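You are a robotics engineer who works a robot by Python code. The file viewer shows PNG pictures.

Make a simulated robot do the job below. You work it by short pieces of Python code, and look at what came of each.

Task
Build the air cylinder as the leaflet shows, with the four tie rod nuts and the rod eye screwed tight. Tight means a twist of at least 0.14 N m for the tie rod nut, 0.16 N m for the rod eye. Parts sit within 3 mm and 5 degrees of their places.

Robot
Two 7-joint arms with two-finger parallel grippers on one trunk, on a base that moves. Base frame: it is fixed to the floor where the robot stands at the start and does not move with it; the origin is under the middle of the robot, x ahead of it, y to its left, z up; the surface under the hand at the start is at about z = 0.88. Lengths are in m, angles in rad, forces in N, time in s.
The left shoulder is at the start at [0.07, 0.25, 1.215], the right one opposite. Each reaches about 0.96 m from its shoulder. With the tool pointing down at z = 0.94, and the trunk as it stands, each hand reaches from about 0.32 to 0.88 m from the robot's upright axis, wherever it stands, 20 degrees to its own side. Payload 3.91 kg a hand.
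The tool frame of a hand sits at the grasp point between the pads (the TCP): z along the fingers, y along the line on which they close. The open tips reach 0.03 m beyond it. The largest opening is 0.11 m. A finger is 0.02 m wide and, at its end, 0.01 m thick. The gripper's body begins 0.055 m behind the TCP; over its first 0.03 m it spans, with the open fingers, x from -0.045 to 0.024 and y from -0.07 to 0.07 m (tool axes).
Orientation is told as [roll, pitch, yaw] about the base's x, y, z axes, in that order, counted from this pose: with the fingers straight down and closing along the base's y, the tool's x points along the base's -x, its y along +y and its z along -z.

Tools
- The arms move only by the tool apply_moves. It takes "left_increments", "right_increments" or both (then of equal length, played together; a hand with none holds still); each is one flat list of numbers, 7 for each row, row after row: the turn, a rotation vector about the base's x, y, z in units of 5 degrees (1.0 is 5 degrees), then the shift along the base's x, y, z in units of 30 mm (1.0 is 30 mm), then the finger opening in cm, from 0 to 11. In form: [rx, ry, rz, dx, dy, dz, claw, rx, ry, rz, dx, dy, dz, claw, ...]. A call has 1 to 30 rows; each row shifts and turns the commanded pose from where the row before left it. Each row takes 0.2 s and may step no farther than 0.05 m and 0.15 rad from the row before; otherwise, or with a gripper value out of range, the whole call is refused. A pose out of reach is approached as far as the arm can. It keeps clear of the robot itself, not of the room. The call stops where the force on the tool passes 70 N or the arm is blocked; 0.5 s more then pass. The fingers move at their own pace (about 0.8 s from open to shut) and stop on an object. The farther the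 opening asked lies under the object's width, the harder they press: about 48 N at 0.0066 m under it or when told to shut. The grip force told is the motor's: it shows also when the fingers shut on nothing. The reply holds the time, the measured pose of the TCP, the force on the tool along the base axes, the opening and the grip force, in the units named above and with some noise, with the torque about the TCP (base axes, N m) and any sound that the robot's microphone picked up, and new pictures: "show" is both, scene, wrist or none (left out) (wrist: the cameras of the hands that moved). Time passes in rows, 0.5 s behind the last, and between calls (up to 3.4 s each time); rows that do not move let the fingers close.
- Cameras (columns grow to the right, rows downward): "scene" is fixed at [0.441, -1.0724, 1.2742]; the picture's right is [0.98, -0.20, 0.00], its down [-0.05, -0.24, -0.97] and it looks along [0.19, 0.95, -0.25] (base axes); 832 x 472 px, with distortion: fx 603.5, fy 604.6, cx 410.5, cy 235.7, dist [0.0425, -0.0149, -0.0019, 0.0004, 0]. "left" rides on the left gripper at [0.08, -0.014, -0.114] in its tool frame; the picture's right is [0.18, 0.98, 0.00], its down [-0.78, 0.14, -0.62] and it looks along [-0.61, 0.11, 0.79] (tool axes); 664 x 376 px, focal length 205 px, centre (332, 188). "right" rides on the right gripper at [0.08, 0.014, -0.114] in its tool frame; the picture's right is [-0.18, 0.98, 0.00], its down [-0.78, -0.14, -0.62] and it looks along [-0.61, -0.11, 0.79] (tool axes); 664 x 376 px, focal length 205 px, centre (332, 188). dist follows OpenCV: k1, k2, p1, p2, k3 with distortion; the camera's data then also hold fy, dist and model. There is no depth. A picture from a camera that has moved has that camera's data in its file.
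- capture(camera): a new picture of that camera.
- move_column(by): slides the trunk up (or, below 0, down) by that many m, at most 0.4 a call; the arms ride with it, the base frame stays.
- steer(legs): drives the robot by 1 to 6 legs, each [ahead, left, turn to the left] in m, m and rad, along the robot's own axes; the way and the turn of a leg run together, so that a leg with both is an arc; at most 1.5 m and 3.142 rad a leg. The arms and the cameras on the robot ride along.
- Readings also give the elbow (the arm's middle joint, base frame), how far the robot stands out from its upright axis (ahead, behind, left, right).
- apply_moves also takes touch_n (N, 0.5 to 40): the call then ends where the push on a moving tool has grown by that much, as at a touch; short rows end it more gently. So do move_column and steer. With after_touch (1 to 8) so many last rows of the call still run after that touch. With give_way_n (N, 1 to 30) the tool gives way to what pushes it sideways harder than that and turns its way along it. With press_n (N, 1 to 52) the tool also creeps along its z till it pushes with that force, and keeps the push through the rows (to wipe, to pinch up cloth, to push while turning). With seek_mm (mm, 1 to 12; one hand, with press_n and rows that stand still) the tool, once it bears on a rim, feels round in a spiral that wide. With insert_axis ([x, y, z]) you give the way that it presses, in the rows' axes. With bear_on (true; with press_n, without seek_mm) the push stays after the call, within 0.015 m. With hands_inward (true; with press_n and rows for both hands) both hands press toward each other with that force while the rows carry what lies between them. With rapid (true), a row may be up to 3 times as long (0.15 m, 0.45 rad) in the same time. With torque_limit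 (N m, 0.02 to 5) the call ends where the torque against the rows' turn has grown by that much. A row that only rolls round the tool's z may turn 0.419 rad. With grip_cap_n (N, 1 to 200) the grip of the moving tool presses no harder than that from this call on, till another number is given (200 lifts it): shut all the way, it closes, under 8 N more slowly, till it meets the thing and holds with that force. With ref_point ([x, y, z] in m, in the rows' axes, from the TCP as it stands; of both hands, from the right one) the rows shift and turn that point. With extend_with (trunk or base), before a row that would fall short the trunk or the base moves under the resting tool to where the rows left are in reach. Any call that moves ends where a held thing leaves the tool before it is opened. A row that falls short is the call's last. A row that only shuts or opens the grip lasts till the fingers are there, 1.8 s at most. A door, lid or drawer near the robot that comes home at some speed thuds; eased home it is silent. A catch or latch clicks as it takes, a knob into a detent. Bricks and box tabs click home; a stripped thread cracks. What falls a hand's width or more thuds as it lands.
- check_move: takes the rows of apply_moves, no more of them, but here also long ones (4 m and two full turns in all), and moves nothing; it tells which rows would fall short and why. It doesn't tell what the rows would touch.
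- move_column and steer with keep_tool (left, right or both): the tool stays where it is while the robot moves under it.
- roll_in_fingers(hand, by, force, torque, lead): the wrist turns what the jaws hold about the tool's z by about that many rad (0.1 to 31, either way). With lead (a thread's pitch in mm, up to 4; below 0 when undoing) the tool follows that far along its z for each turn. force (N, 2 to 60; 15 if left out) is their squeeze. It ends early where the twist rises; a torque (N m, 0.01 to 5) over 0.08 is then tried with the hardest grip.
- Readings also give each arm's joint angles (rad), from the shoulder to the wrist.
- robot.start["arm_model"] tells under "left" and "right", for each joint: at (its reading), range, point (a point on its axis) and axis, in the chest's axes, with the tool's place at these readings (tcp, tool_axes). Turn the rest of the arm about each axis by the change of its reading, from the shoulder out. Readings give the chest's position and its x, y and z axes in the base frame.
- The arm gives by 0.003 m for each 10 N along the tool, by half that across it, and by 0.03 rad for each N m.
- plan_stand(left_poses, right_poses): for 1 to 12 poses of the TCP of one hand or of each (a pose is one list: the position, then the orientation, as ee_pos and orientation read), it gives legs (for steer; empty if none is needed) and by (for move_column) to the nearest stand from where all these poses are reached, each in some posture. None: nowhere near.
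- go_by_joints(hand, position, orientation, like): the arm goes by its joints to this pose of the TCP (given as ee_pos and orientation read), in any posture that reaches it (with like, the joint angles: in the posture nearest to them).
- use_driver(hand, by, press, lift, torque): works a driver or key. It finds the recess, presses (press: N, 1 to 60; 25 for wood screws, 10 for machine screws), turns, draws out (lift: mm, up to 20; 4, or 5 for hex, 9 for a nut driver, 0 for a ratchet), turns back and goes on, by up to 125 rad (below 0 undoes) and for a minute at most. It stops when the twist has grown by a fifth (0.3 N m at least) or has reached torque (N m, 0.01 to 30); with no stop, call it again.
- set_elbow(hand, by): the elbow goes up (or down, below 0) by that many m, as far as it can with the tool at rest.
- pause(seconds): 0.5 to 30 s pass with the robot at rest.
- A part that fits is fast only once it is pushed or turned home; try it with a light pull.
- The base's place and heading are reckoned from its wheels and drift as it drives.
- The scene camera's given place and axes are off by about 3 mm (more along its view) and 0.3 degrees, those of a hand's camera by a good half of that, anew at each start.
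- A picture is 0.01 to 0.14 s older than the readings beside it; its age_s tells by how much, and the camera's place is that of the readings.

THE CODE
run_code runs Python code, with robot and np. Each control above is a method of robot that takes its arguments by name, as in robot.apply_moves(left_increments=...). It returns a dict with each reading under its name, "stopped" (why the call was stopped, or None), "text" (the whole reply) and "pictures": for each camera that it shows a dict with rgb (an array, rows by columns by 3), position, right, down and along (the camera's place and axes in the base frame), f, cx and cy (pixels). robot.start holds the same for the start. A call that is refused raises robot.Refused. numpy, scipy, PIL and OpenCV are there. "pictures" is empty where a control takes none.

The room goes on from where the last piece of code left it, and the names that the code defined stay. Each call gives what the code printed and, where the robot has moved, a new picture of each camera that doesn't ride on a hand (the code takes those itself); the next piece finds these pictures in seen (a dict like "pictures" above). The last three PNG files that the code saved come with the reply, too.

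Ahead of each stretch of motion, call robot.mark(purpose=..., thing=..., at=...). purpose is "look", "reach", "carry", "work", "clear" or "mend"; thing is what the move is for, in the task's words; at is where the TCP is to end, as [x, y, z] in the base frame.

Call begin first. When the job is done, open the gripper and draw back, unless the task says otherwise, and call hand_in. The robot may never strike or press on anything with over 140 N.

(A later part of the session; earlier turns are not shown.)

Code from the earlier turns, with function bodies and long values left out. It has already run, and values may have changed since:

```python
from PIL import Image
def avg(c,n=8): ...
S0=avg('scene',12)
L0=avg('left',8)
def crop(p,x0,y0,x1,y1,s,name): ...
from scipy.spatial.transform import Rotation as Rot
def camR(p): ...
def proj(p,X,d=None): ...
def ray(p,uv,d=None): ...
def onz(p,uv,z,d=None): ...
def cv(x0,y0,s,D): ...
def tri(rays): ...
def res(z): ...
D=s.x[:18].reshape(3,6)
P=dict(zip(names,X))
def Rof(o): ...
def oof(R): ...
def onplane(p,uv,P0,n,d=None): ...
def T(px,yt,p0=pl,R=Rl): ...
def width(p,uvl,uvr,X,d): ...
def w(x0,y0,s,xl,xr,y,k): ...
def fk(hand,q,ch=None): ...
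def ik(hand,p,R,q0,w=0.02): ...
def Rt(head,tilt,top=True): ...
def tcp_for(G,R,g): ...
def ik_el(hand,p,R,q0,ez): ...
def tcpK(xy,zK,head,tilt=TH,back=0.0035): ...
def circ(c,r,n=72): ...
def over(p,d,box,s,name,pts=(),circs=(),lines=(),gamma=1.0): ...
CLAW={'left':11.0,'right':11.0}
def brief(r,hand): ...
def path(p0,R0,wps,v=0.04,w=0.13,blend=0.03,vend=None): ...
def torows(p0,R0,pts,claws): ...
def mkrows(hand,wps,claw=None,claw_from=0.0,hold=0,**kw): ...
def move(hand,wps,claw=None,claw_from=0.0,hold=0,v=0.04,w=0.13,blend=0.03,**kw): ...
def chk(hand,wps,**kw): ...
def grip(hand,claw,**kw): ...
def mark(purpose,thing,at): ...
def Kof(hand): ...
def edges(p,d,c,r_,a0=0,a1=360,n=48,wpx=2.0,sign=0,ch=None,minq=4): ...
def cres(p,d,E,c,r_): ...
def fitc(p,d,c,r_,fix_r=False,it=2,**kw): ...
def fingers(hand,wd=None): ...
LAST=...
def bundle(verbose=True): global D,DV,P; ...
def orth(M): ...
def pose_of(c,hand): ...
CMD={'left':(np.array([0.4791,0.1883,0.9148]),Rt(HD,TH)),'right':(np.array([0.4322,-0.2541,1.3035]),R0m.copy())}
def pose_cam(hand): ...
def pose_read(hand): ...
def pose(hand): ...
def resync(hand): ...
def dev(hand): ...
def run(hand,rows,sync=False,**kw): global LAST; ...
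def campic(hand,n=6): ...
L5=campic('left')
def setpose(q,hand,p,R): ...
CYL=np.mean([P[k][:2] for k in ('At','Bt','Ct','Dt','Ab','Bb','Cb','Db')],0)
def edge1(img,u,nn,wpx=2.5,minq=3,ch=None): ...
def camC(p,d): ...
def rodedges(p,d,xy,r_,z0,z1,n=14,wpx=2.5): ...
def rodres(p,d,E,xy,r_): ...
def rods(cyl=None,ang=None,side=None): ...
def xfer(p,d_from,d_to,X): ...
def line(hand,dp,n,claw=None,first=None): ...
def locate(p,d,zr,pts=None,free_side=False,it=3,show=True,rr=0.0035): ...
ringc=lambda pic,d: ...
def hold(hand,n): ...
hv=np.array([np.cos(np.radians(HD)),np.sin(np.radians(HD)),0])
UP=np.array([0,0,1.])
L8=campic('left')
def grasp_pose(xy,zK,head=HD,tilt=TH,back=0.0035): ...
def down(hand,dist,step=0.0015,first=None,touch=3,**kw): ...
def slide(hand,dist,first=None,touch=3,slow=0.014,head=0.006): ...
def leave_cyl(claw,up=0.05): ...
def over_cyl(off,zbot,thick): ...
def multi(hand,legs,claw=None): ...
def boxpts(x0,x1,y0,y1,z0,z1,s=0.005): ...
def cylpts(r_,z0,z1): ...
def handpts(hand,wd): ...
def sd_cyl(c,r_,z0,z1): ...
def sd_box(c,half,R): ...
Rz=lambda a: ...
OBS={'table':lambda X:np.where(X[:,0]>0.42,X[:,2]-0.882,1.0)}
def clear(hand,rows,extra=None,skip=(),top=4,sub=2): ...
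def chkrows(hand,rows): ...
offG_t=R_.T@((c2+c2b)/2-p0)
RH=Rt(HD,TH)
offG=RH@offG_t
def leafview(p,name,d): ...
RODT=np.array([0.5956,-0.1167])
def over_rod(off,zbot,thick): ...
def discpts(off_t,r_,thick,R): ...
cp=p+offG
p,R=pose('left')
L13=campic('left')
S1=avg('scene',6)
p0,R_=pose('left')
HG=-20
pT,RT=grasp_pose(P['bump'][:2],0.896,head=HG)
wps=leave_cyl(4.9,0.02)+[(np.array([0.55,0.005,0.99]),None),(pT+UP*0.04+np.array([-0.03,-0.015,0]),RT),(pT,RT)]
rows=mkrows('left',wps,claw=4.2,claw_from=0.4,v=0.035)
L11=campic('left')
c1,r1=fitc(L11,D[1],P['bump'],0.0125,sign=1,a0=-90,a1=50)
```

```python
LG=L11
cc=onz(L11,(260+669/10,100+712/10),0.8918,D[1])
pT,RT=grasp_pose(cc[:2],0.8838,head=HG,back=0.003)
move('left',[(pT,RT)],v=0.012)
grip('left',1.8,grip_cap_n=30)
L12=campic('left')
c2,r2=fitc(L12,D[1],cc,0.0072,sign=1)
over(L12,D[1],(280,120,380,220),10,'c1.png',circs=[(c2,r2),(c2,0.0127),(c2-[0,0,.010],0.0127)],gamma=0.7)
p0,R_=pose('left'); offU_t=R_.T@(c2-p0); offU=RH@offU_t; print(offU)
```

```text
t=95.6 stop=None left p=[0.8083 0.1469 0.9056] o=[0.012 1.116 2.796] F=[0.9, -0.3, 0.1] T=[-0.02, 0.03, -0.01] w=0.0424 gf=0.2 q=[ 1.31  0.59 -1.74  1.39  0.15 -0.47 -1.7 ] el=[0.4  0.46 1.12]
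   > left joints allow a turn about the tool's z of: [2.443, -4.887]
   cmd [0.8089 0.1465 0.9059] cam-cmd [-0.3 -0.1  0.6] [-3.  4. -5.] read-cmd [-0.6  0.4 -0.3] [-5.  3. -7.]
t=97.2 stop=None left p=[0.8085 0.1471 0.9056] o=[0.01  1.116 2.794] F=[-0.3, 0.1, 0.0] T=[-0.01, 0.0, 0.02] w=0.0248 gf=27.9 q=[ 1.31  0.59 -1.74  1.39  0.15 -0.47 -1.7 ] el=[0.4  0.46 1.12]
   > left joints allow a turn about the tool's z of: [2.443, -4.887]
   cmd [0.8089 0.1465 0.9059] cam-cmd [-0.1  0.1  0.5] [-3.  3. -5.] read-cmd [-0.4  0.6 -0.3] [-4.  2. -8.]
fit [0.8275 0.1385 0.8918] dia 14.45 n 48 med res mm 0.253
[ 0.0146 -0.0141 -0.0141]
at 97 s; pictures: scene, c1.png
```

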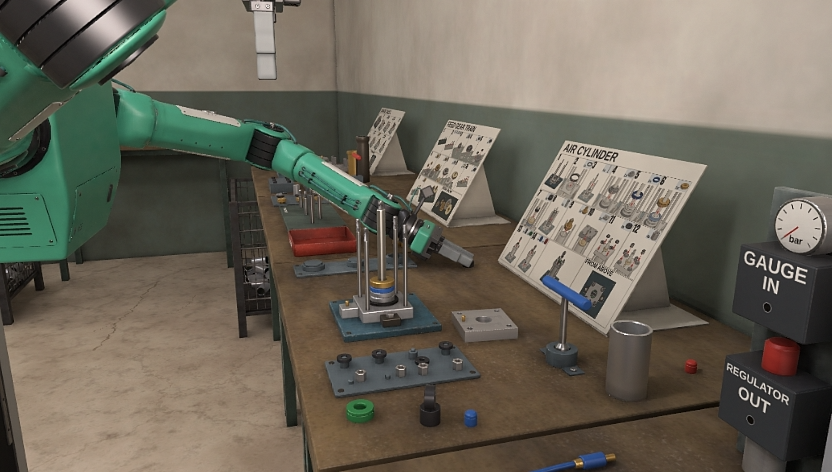

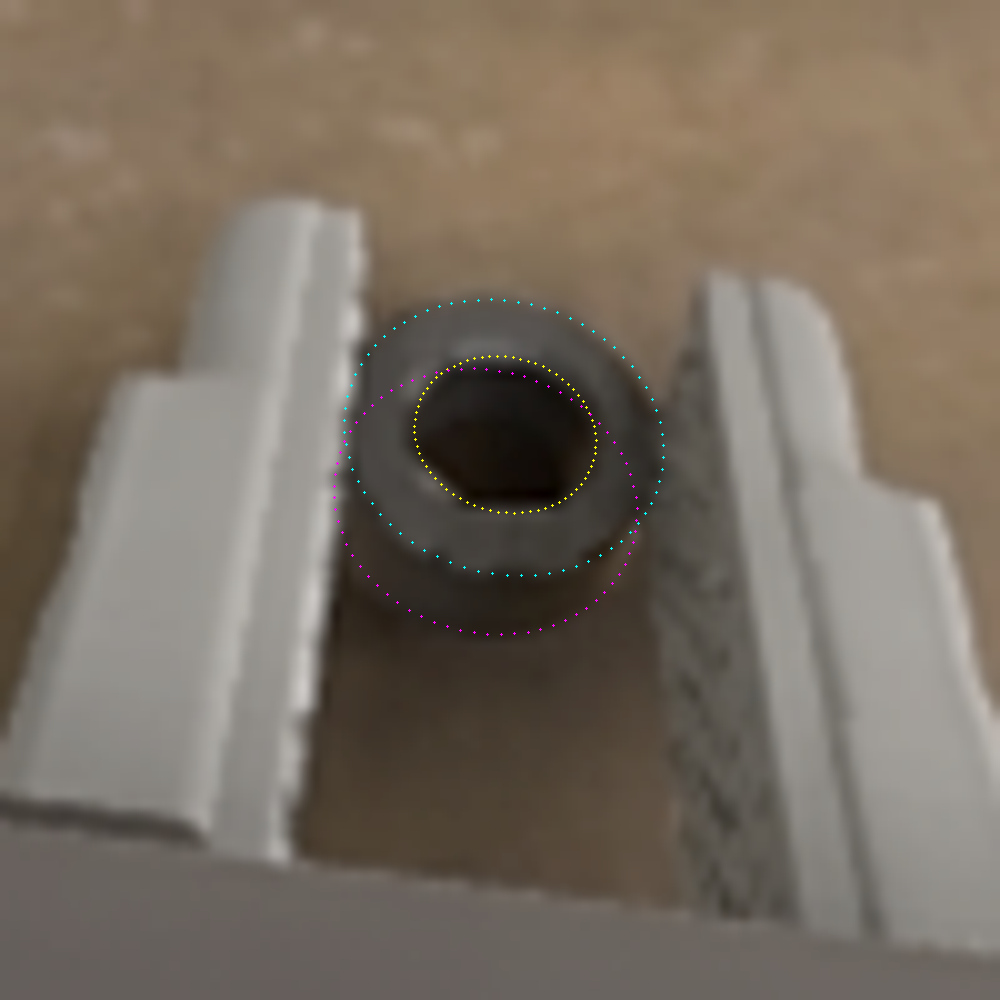

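```python
mark('carry','black bumper ring',over_cyl(offU,0.949,0.010))
pT=over_rod(offU,1.096,0.010)
rows=mkrows('left',[(p0+UP*0.05,None),(pT+np.array([0.04,0.05,0.014]),RH),(pT,RH)],v=0.04,hold=1);clear('left',rows,extra=discpts(offU_t,0.013,0.010,RH));run('left',rows)
run('left',line('left',[0,0,-0.022],5),touch_n=2)
L13=campic('left'); S1=avg('scene',6)
p,R=pose('left'); cp=p+offU
over(L13,D[1],(280,120,380,220),12,'c1.png',circs=[(cp,0.0075),(np.r_[cp[:2],1.0845],0.0038),(np.r_[cp[:2],1.03],0.007)],gamma=0.8)
over(S1,D[0],(355,180,415,230),18,'c2.png',circs=[(cp-[0,0,.010],0.0127),(np.r_[cp[:2],1.06],0.007)],gamma=0.8)
```

```text
clearance: [(('load', 'table'), np.float64(7.7), 0), (('tip', 'table'), np.float64(9.7), 0), (('load', 'rod'), np.float64(13.0), 12), (('tip', 'rod'), np.float64(14.8), 12)] of 14
t=100.8 stop=None left p=[ 0.5813 -0.1013  1.121 ] o=[0.014 1.114 2.438] F=[0.2, -0.4, 0.7] T=[-0.04, 0.03, -0.01] w=0.0248 gf=27.8 q=[ 1.71  0.38 -1.74  2.01  0.52 -0.9  -1.72] el=[0.45 0.38 1.26]
   > left joints allow a turn about the tool's z of: [2.618, -4.189]
   cmd [ 0.581  -0.1026  1.1201] cam-cmd [ 0.7  0.2 -0.1] [-2.  6. -1.] read-cmd [0.3 1.3 0.9] [-3.  6. -1.]
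t=102.2 stop=None left p=[ 0.58   -0.1011  1.0976] o=[0.014 1.114 2.436] F=[0.7, 0.1, 0.3] T=[-0.01, 0.04, 0.01] w=0.0249 gf=28.3 q=[ 1.67  0.37 -1.76  2.01  0.46 -0.9  -1.71] el=[0.45 0.38 1.25]
   > left joints allow a turn about the tool's z of: [2.618, -4.014]
   cmd [ 0.581  -0.1026  1.0981] cam-cmd [-0.2  0.7 -0.8] [-1.  7. -2.] read-cmd [-1.   1.5 -0.5] [-3.  6. -3.]
at 102 s; pictures: scene, c1.png, c2.png
```

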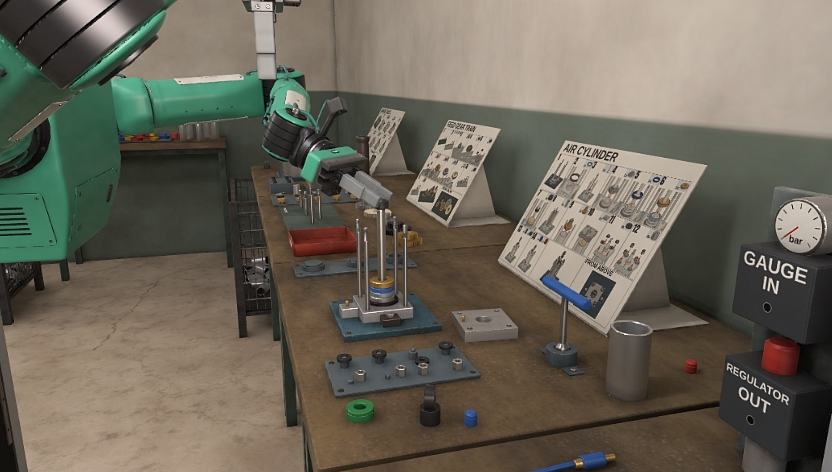

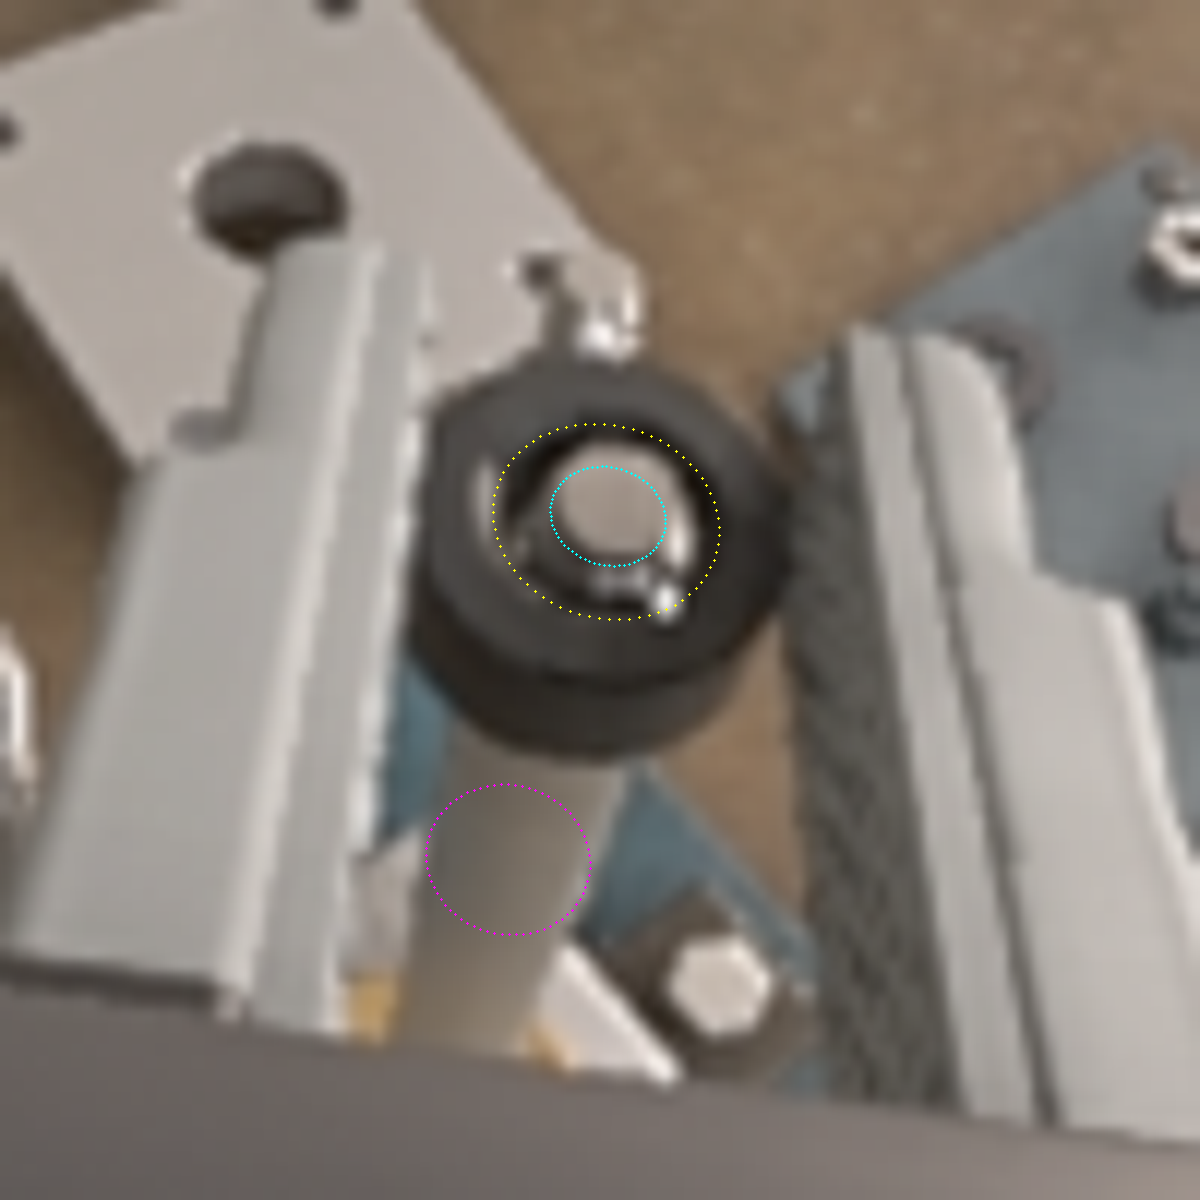

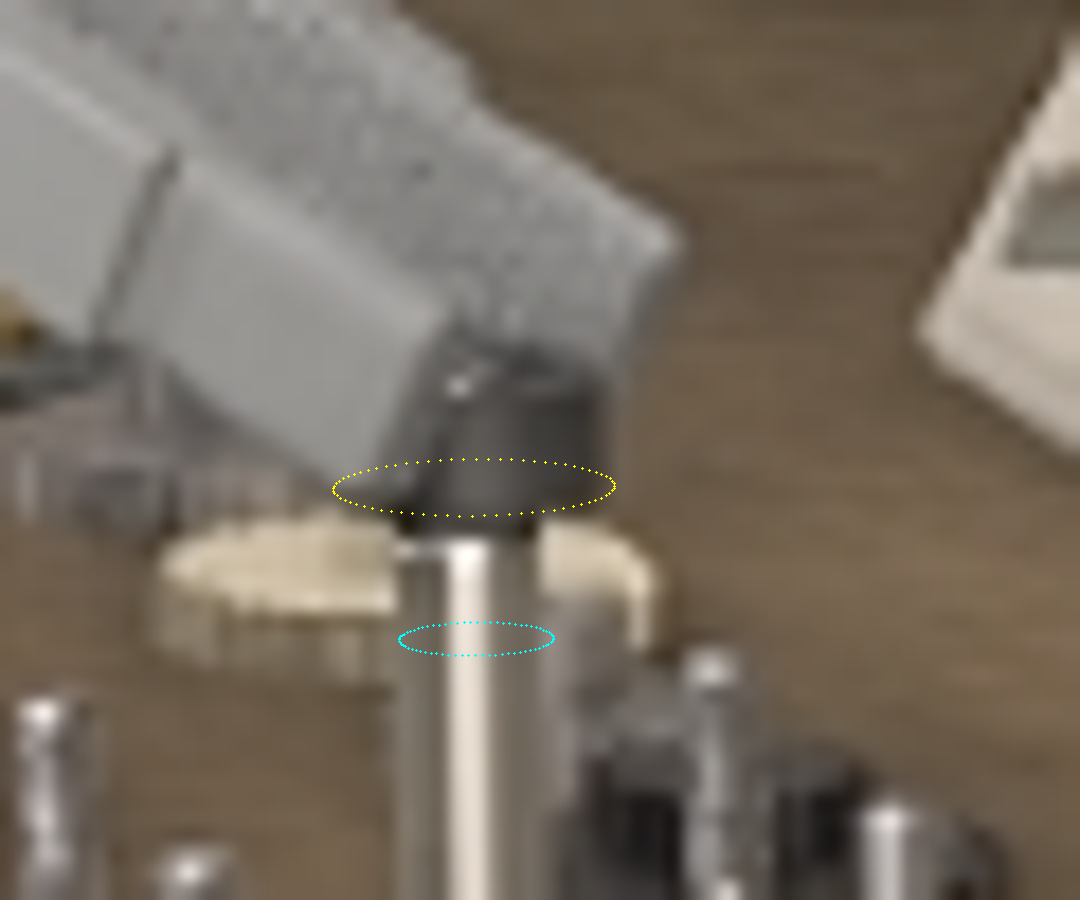

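```python
slide('left',0.131,first=[-0.0002,-0.0004],touch=4)
p,R=pose('left'); print('bumper bottom',(p+offU)[2]-0.010)
S1=avg('scene',6)
crop(S1,330,250,430,340,12,'c2.png')
```

```text
t=108.5 stop=stopped in row 27 (left hand): the force on the tool changed by as much as was asked; the commanded pose now lies on the row's line, as far along as the tool got left p=[ 0.5791 -0.1024  0.9765] o=[0.017 1.111 2.44 ] F=[-0.1, -0.4, -3.7] T=[-0.06, 0.05, 0.0] w=0.0249 gf=27.7 q=[ 1.43  0.35 -1.83  1.93  0.16 -0.87 -1.64] el=[0.45 0.37 1.15]
   > left joints allow a turn about the tool's z of: [2.443, -3.665]
   > heard: snap
   > stopped in row 27 (left hand): the force on the tool changed by as much as was asked; the commanded pose now lies on the row's line, as far along as the tool got
   cmd [ 0.5808 -0.103   0.9671] cam-cmd [-0.3 -0.8  9. ] [-1. 10. -3.] read-cmd [-1.7  0.6  9.4] [-2.  9. -1.]
   resynced [ 0.5798 -0.1031  0.9763]
   went down 121.8 mm; cmd [ 0.5808 -0.103   0.9763]
bumper bottom 0.9521784093946878
at 109 s; pictures: scene, c2.png
```

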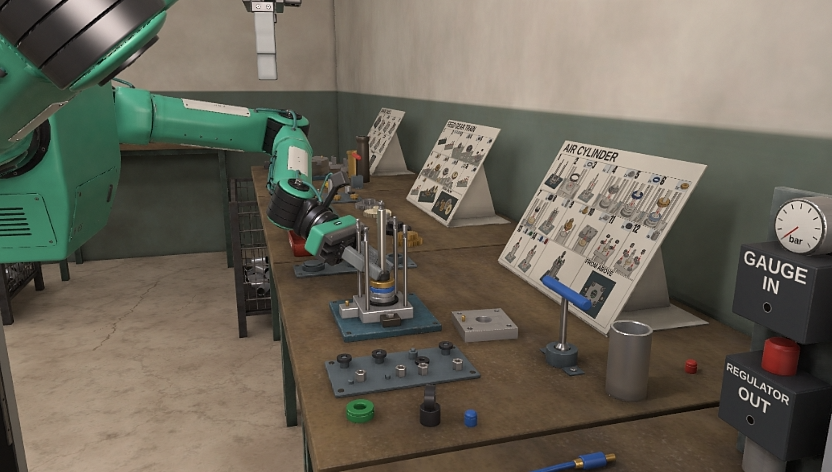

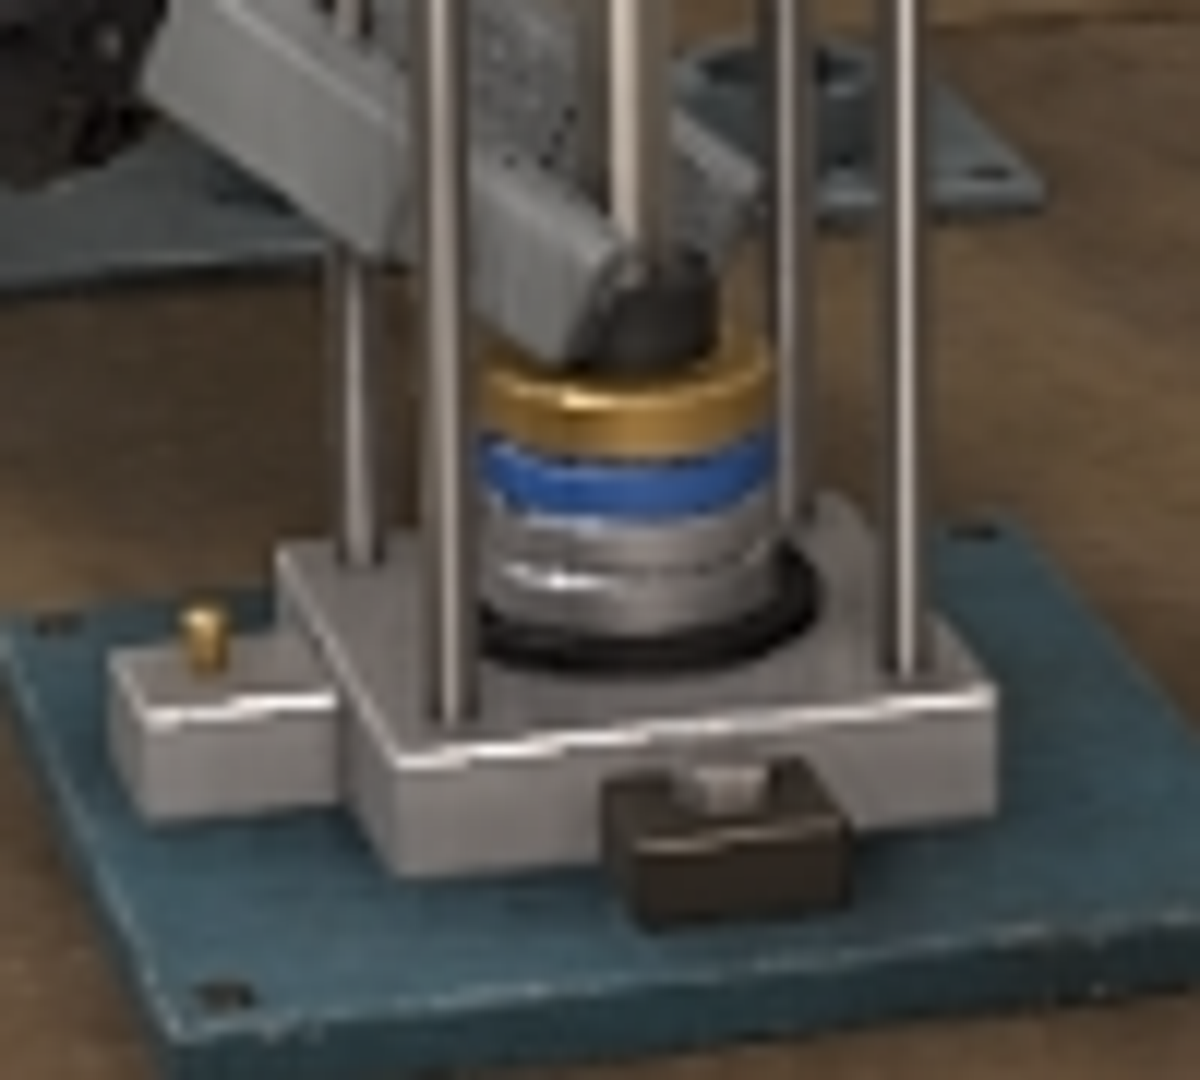

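```python
mark('work','black retaining collar',pose('left')[0]-UP*0.005)
run('left',np.r_[line('left',[0,0,-0.006],3),hold('left',2)]); print(LAST['left_mean force'])
S2=avg('scene',6)
a=np.concatenate([S1['rgb'][250:320,355:410],S2['rgb'][250:320,355:410]],1);Image.fromarray(a).resize((1540,980),Image.BICUBIC).save('c1.png')
```

```text
t=109.6 stop=None left p=[ 0.5787 -0.1022  0.9762] o=[0.012 1.125 2.437] F=[-0.4, -0.4, 9.3] T=[-0.09, -0.14, 0.02] w=0.0249 gf=28.1 q=[ 1.42  0.36 -1.82  1.93  0.14 -0.87 -1.63] el=[0.45 0.37 1.15]
   > left joints allow a turn about the tool's z of: [2.443, -3.665]
   cmd [ 0.5808 -0.103   0.9703] cam-cmd [-0.1 -0.9  4.6] [-6. -2. -2.] read-cmd [-2.1  0.8  5.9] [-9. -3.  0.]
[-0.12, -0.06, 9.96]
at 110 s; pictures: scene, c1.png
```

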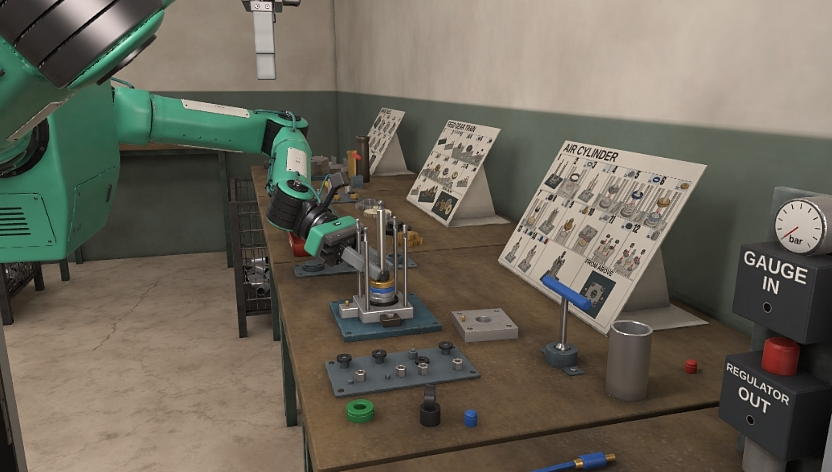

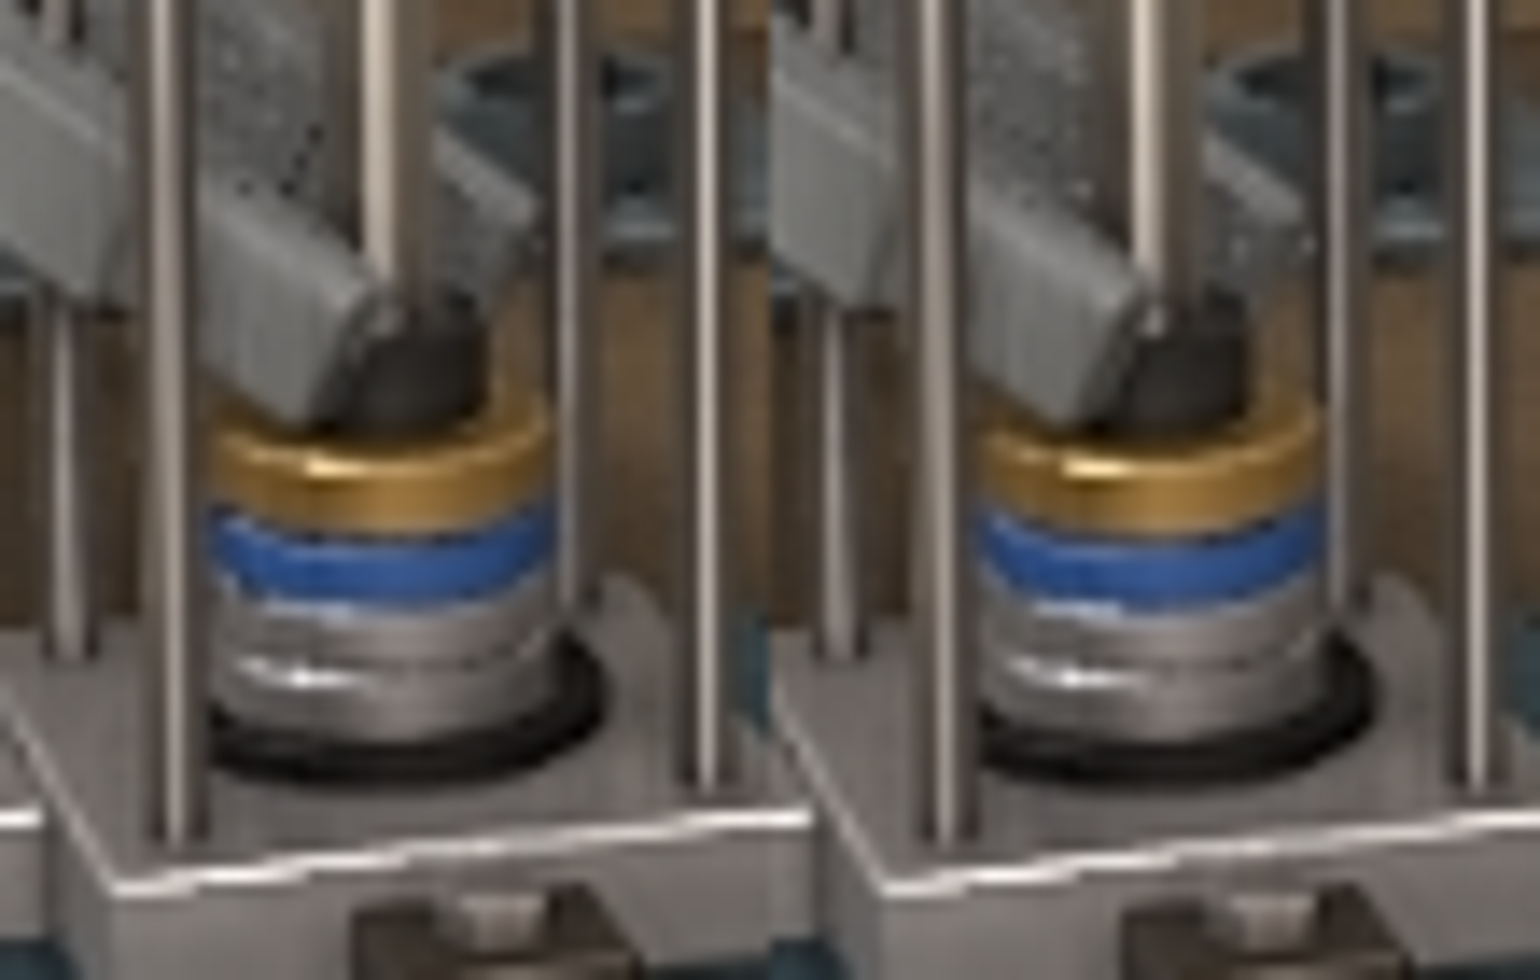

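```python
def tcpU(xy,zK,head,tilt,back=0.0):
    R=Rt(head,tilt,False);h=np.array([np.cos(np.radians(head)),np.sin(np.radians(head)),0])
    K=np.array([xy[0],xy[1],zK])+h*back
    return K-R@np.array([0.010,0,0.030]),R
def clear_pose(hand,p,R,wd,skip=(),top=5,extra=None):
    hp=handpts(hand,wd); out=[]
    if extra is not None: hp['load']=extra
    for pn,X in hp.items():
        for on,f in OBS.items():
            if on not in skip: out.append((round(float(f(p+X@R.T).min())*1000,1),pn,on))
    return sorted(out)[:top]
CH=dict(p=np.array(LAST['chest position']),R=np.array(LAST['chest axes']).T)
qR=np.array(LAST['right_joint angles'])
for tilt in (42,46,50):
    for head in (-50,-40,-30):
        p,R=tcpU(P['tube'][:2],0.954,head,tilt,0.001); q,e=ik('right',p,R,qR)
        print('pick',tilt,head,clear_pose('right',p,R,0.064,skip=('tube',),top=3),q.round(2),round(e,3))
    p,R=tcpU(CYL,0.988,49.1,tilt,0.001); q,e=ik('right',p,R,qR)
    print('place',tilt,clear_pose('right',p,R,0.056),q.round(2),round(e,3))
    p,R=tcpU(CYL,0.988+0.18,49.1,tilt,0.001); q,e=ik('right',p,R,qR);print(q.round(2),round(e,3))
```

```text
pick 42 -50 [(12.8, 'cam', 'Thandle'), (12.8, 'palm', 'Thandle'), (22.1, 'finger', 'Thandle')] [ 1.56  0.51 -1.87  0.88 -2.13  1.17 -1.67] 0.0
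pick 42 -40 [(12.8, 'palm', 'Thandle'), (19.6, 'finger', 'Thandle'), (30.7, 'cam', 'Thandle')] [ 1.55  0.59 -1.82  0.98 -2.17  1.08 -1.8 ] 0.0
pick 42 -30 [(11.8, 'finger', 'Thandle'), (12.8, 'palm', 'Thandle'), (26.2, 'palm', 'Tshaft')] [ 1.53  0.65 -1.77  1.04 -2.17  0.98 -1.96] 0.0
place 42 [(-2.1, 'finger', 'tieC'), (-2.0, 'finger', 'tieB'), (2.2, 'tip', 'tieB'), (2.2, 'tip', 'tieC'), (6.7, 'palm', 'tieA')] [ 1.41  0.89 -1.53  2.03 -1.95  0.85 -2.76] 0.0
[ 1.64  0.86 -1.31  1.99 -1.62  1.14 -2.82] 0.0
pick 46 -50 [(8.0, 'palm', 'Thandle'), (9.1, 'cam', 'Thandle'), (19.4, 'finger', 'Thandle')] [ 1.56  0.52 -1.88  0.93 -2.22  1.17 -1.6 ] 0.0
pick 46 -40 [(8.0, 'palm', 'Thandle'), (15.6, 'finger', 'Thandle'), (26.4, 'palm', 'Tshaft')] [ 1.54  0.6  -1.82  1.03 -2.27  1.08 -1.72] 0.0
pick 46 -30 [(7.8, 'finger', 'Thandle'), (8.0, 'palm', 'Thandle'), (20.2, 'palm', 'Tshaft')] [ 1.52  0.67 -1.76  1.09 -2.28  0.97 -1.87] 0.0
place 46 [(0.1, 'finger', 'tieC'), (0.2, 'finger', 'tieB'), (2.2, 'tip', 'tieB'), (2.2, 'tip', 'tieC'), (7.0, 'palm', 'tieA')] [ 1.38  0.92 -1.52  2.06 -2.01  0.77 -2.74] 0.0
[ 1.62  0.89 -1.31  2.02 -1.66  1.06 -2.81] 0.0
pick 50 -50 [(2.9, 'palm', 'Thandle'), (7.6, 'cam', 'Thandle'), (17.8, 'finger', 'Thandle')] [ 1.55  0.52 -1.89  0.96 -2.31  1.18 -1.53] 0.0
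pick 50 -40 [(2.9, 'palm', 'Thandle'), (11.1, 'finger', 'Thandle'), (20.1, 'palm', 'Tshaft')] [ 1.53  0.61 -1.83  1.07 -2.37  1.08 -1.64] 0.0
pick 50 -30 [(2.9, 'palm', 'Thandle'), (3.7, 'finger', 'Thandle'), (14.2, 'palm', 'Tshaft')] [ 1.5   0.68 -1.76  1.14 -2.4   0.97 -1.78] 0.0
place 50 [(2.2, 'tip', 'tieB'), (2.2, 'tip', 'tieC'), (2.4, 'finger', 'tieC'), (2.5, 'finger', 'tieB'), (7.8, 'palm', 'tieA')] [ 1.35  0.95 -1.52  2.07 -2.07  0.69 -2.71] 0.001
[ 1.59  0.92 -1.31  2.05 -1.69  0.98 -2.8 ] 0.0
at 110 s; pictures: none, as the robot has not moved
```

```python
Ta=tri([ray(S0,(440+640/6,230+300/6),D[0]),ray(L5,(200+612/5,268/5),D[1]),ray(L8,(395+422/7,10+238/7),D[1]),ray(L0,(800/6,962/6),D[1])])
Tb=tri([ray(S0,(440+880/6,230+450/6),D[0]),ray(L5,(200+822/5,192/5),D[1]),ray(L8,(395+592/7,10+146/7),D[1]),ray(L0,(475/6,935/6),D[1])])
print(Ta,Tb,P['tube'])
ax=(Tb-Ta)/np.linalg.norm(Tb-Ta); sx=np.cross(ax,UP)
ring=lambda c:[c+0.0085*(np.cos(a)*UP+np.sin(a)*sx) for a in np.linspace(0,6.3,20)]
over(S0,D[0],(520,260,680,410),9,'c1.png',lines=[ring(Ta),ring(Tb)],circs=[(P['tube'],0.025),(P['tube']-[0,0,0.087],0.025)])
over(L5,D[1],(300,10,400,110),11,'c2.png',lines=[ring(Ta),ring(Tb)],circs=[(P['tube'],0.025),(P['tube']-[0,0,0.087],0.025)])
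m=(Ta+Tb)/2
def sd_seg(a,b,r_):
    def f(X):
        t=np.clip((X-a)@(b-a)/((b-a)@(b-a)),0,1); return np.linalg.norm(X-a-np.outer(t,b-a),axis=1)-r_
    return f
OBS['Thandle']=sd_seg(Ta,Tb,0.0088);OBS['Tshaft']=sd_cyl(m,0.005,0.88,m[2]);OBS['Tholder']=sd_cyl(m,0.021,0.88,0.906)
TT=46
p,R=tcpU(P['tube'][:2],0.954,-42,TT,-0.004);print(clear_pose('right',p,R,0.064,skip=('tube',)))
p,R=tcpU(CYL,0.988,49.1,TT,-0.004);print(clear_pose('right',p,R,0.055))
```

```text
[ 0.8154 -0.2785  0.9863] [ 0.823  -0.3854  0.9873] [ 0.8621 -0.4298  0.9696]
[(7.1, 'palm', 'Thandle'), (17.1, 'finger', 'Thandle'), (23.9, 'palm', 'Tshaft'), (31.2, 'cam', 'Thandle'), (36.8, 'finger', 'Tshaft')]
[(2.7, 'tip', 'tieB'), (2.7, 'tip', 'tieC'), (5.0, 'finger', 'tieC'), (5.1, 'finger', 'tieB'), (10.7, 'palm', 'tieA')]
at 110 s; pictures: c1.png, c2.png
```

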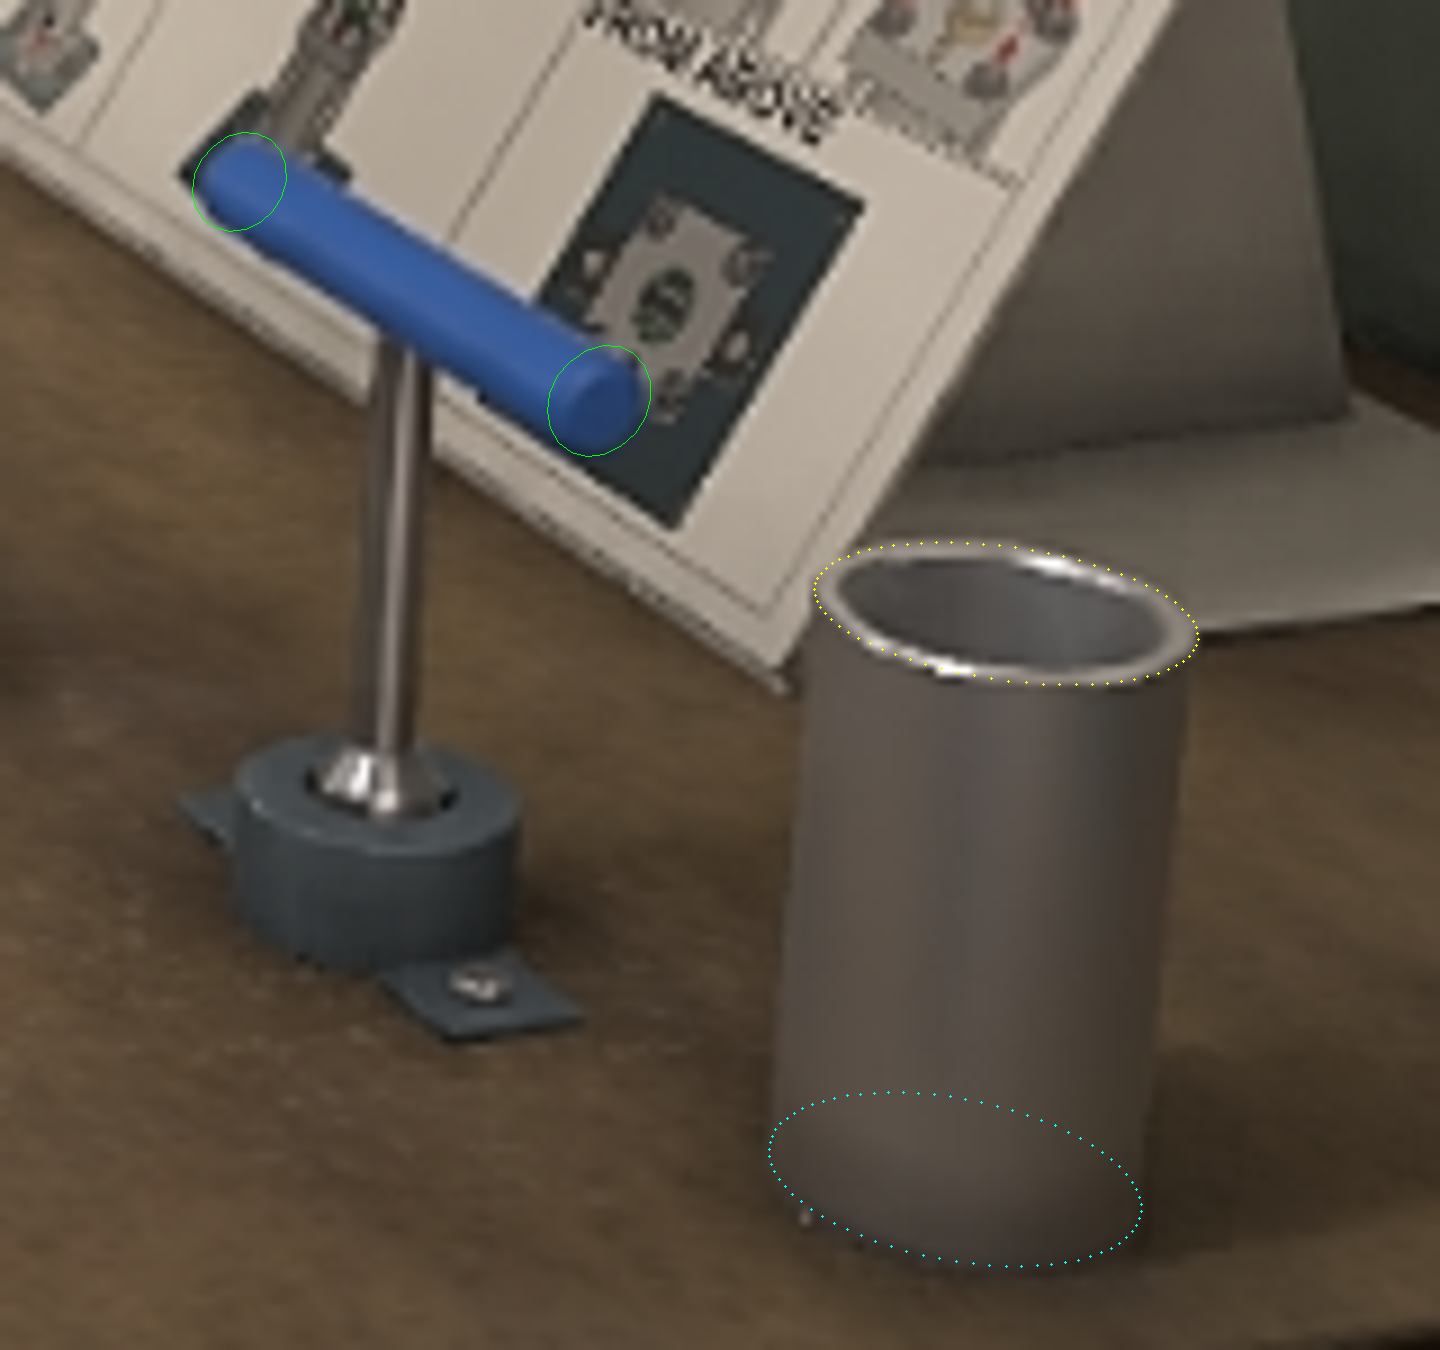

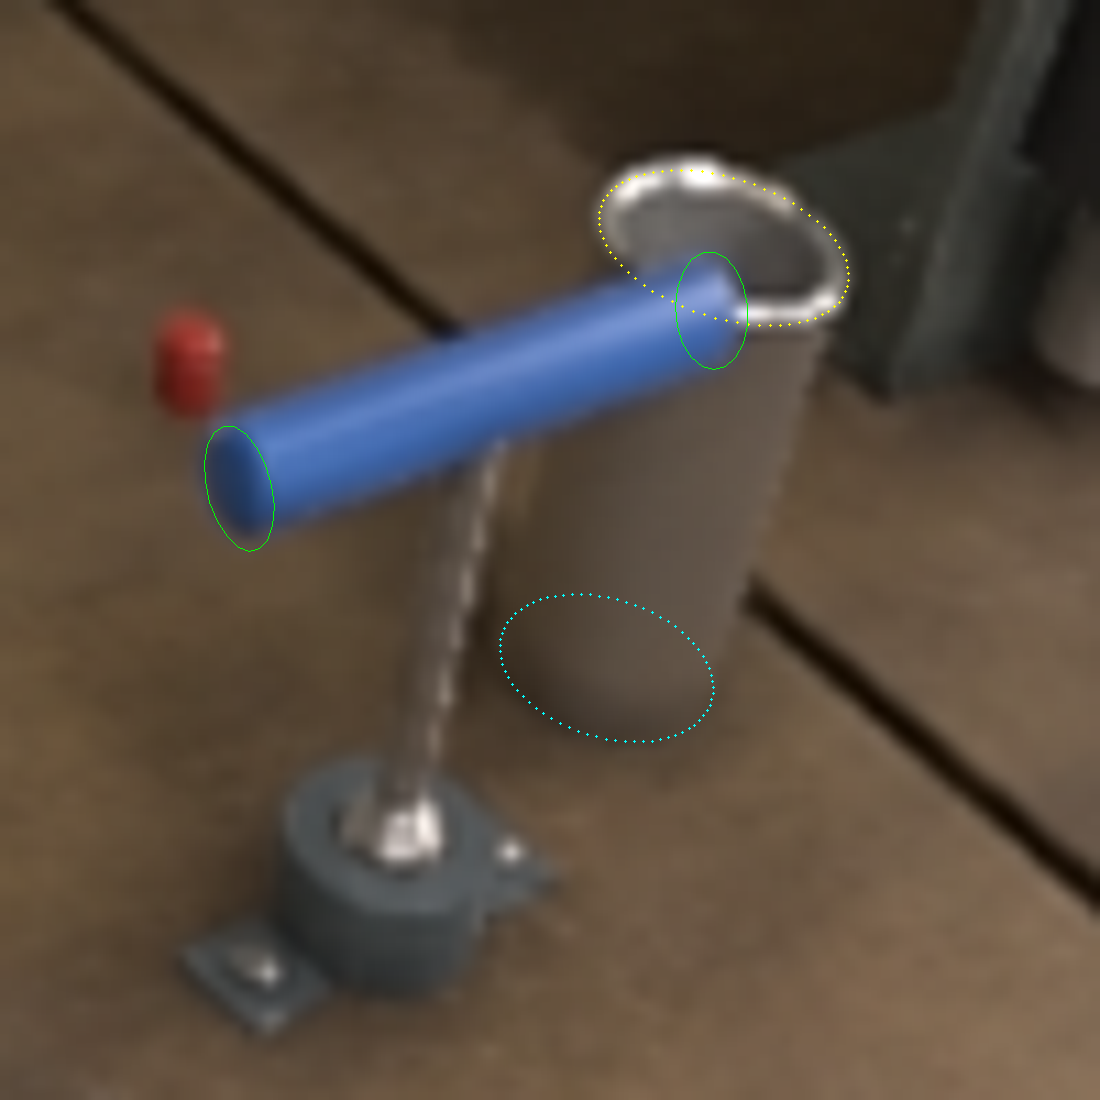

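```python
def run2(rl,rr,**kw):
    global LAST
    n=max(len(rl),len(rr))
    pad=lambda r:np.r_[r,np.tile([0,0,0,0,0,0,r[-1,6]],(n-len(r),1))]
    rl,rr=pad(rl),pad(rr)
    for i in range(0,n,30):
        a,b=rl[i:i+30],rr[i:i+30]
        LAST=robot.apply_moves(left_increments=[float(x) for x in a.ravel()],right_increments=[float(x) for x in b.ravel()],**kw)
        for hand,ch in (('left',a),('right',b)):
            CLAW[hand]=float(ch[-1,6]); p,R=CMD[hand]
            for row in ch: p=p+row[3:6]*0.03; R=Rot.from_rotvec(row[:3]*np.radians(5)).as_matrix()@R
            CMD[hand]=(p,R)
        if LAST['stopped']: break
    for hand in ('left','right'): brief(LAST,hand); dev(hand)
    if LAST['stopped']: resync('left');resync('right')
p0,R_=pose('left')
mark('clear','black retaining collar',p0-hv*0.14+UP*0.025)
run('left',np.array([[0,0,0,0,0,0.0045/0.03,1.8],[0,0,0,0,0,0,4.0],[0,0,0,0,0,0,4.0]]))
p0,R_=pose('left')
rl=mkrows('left',[(p0+UP*0.008-hv*0.004,None),(p0-hv*0.14+UP*0.02,None)],claw=4.0,v=0.025)
clear('left',rl)
dev('right')
pT,RT=tcpU(P['tube'][:2],0.980,-42,TT,-0.004)
rr=mkrows('right',[(pT+np.array([-0.04,0.03,0.08]),RT),(pT,RT)],claw=6.6,v=0.04)
clear('right',rr);chkrows('right',rr)
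mark('reach','tube',tcpU(P['tube'][:2],0.954,-42,TT,-0.004)[0])
run2(rl,rr)
R2=campic('right',8); L15=campic('left',6)
over(R2,D[2],(200,20,460,240),6,'c1.png',circs=[(P['tube'],0.025),(P['tube']-[0,0,0.087],0.025)],lines=fingers('right'),pts=[P['rcap']])
over(L15,D[1],(200,0,460,220),5,'c2.png')
```

```text
t=110.5 stop=None left p=[ 0.5805 -0.1025  0.9751] o=[0.002 1.113 2.427] F=[0.1, -0.1, -0.6] T=[-0.01, 0.02, -0.03] w=0.0399 gf=0.0 q=[ 1.42  0.35 -1.83  1.93  0.16 -0.87 -1.64] el=[0.45 0.37 1.16]
   > left joints allow a turn about the tool's z of: [2.443, -3.665]
   cmd [ 0.5808 -0.103   0.9748] cam-cmd [-1.4 -0.7  0.1] [ 3.  6. -2.] read-cmd [-0.3  0.5  0.3] [ 2.  4. -1.]
clearance: [(('tip', 'tieD'), np.float64(8.8), 0), (('finger', 'tieD'), np.float64(11.5), 0), (('tip', 'tieA'), np.float64(11.8), 0), (('palm', 'tieC'), np.float64(12.0), 0)] of 8
   cmd [ 0.4322 -0.2541  1.3035] cam-cmd [ 0.   0.3 -0.3] [ 3. -0.  1.] read-cmd [-1.1 -1.4  0.2] [ 2.  2. -0.]
clearance: [(('tip', 'tube'), np.float64(14.0), 15), (('finger', 'Thandle'), np.float64(32.8), 15), (('palm', 'Thandle'), np.float64(33.1), 15), (('finger', 'tube'), np.float64(33.2), 15)] of 16
every row is in reach
t=114.9 stop=None left p=[ 0.4753 -0.01    0.9962] o=[0.004 1.113 2.429] F=[-0.2, 0.6, -0.5] T=[0.02, -0.03, 0.01] w=0.0399 gf=0.1 q=[ 1.41  0.6  -1.87  2.34  0.05 -1.05 -1.62] el=[0.4  0.46 1.16]
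   > left joints allow a turn about the tool's z of: [2.269, -4.712]
   > right joints allow a turn about the tool's z of: [5.061, -1.396]
   cmd [ 0.4752 -0.0112  0.9948] cam-cmd [-0.7  0.2  1. ] [ 3.  7. -3.] read-cmd [0.1 1.2 1.4] [ 1.  4. -1.]
t=114.9 stop=None right p=[ 0.8466 -0.416   1.0092] o=[-0.001 -0.801 -0.736] F=[-0.1, 0.0, 0.3] T=[-0.02, 0.02, 0.02] w=0.0658 gf=0.1 q=[ 1.59  0.62 -1.82  1.1  -2.26  1.16 -1.68] el=[ 0.4  -0.46  1.22]
   > left joints allow a turn about the tool's z of: [2.269, -4.712]
   > right joints allow a turn about the tool's z of: [5.061, -1.396]
   cmd [ 0.8482 -0.4173  1.008 ] cam-cmd [-1.7  2.4 -0.1] [ 4.  1. -4.] read-cmd [-1.6  1.3  1.2] [ 1.  2. -4.]
at 115 s; pictures: scene, c1.png, c2.png
```

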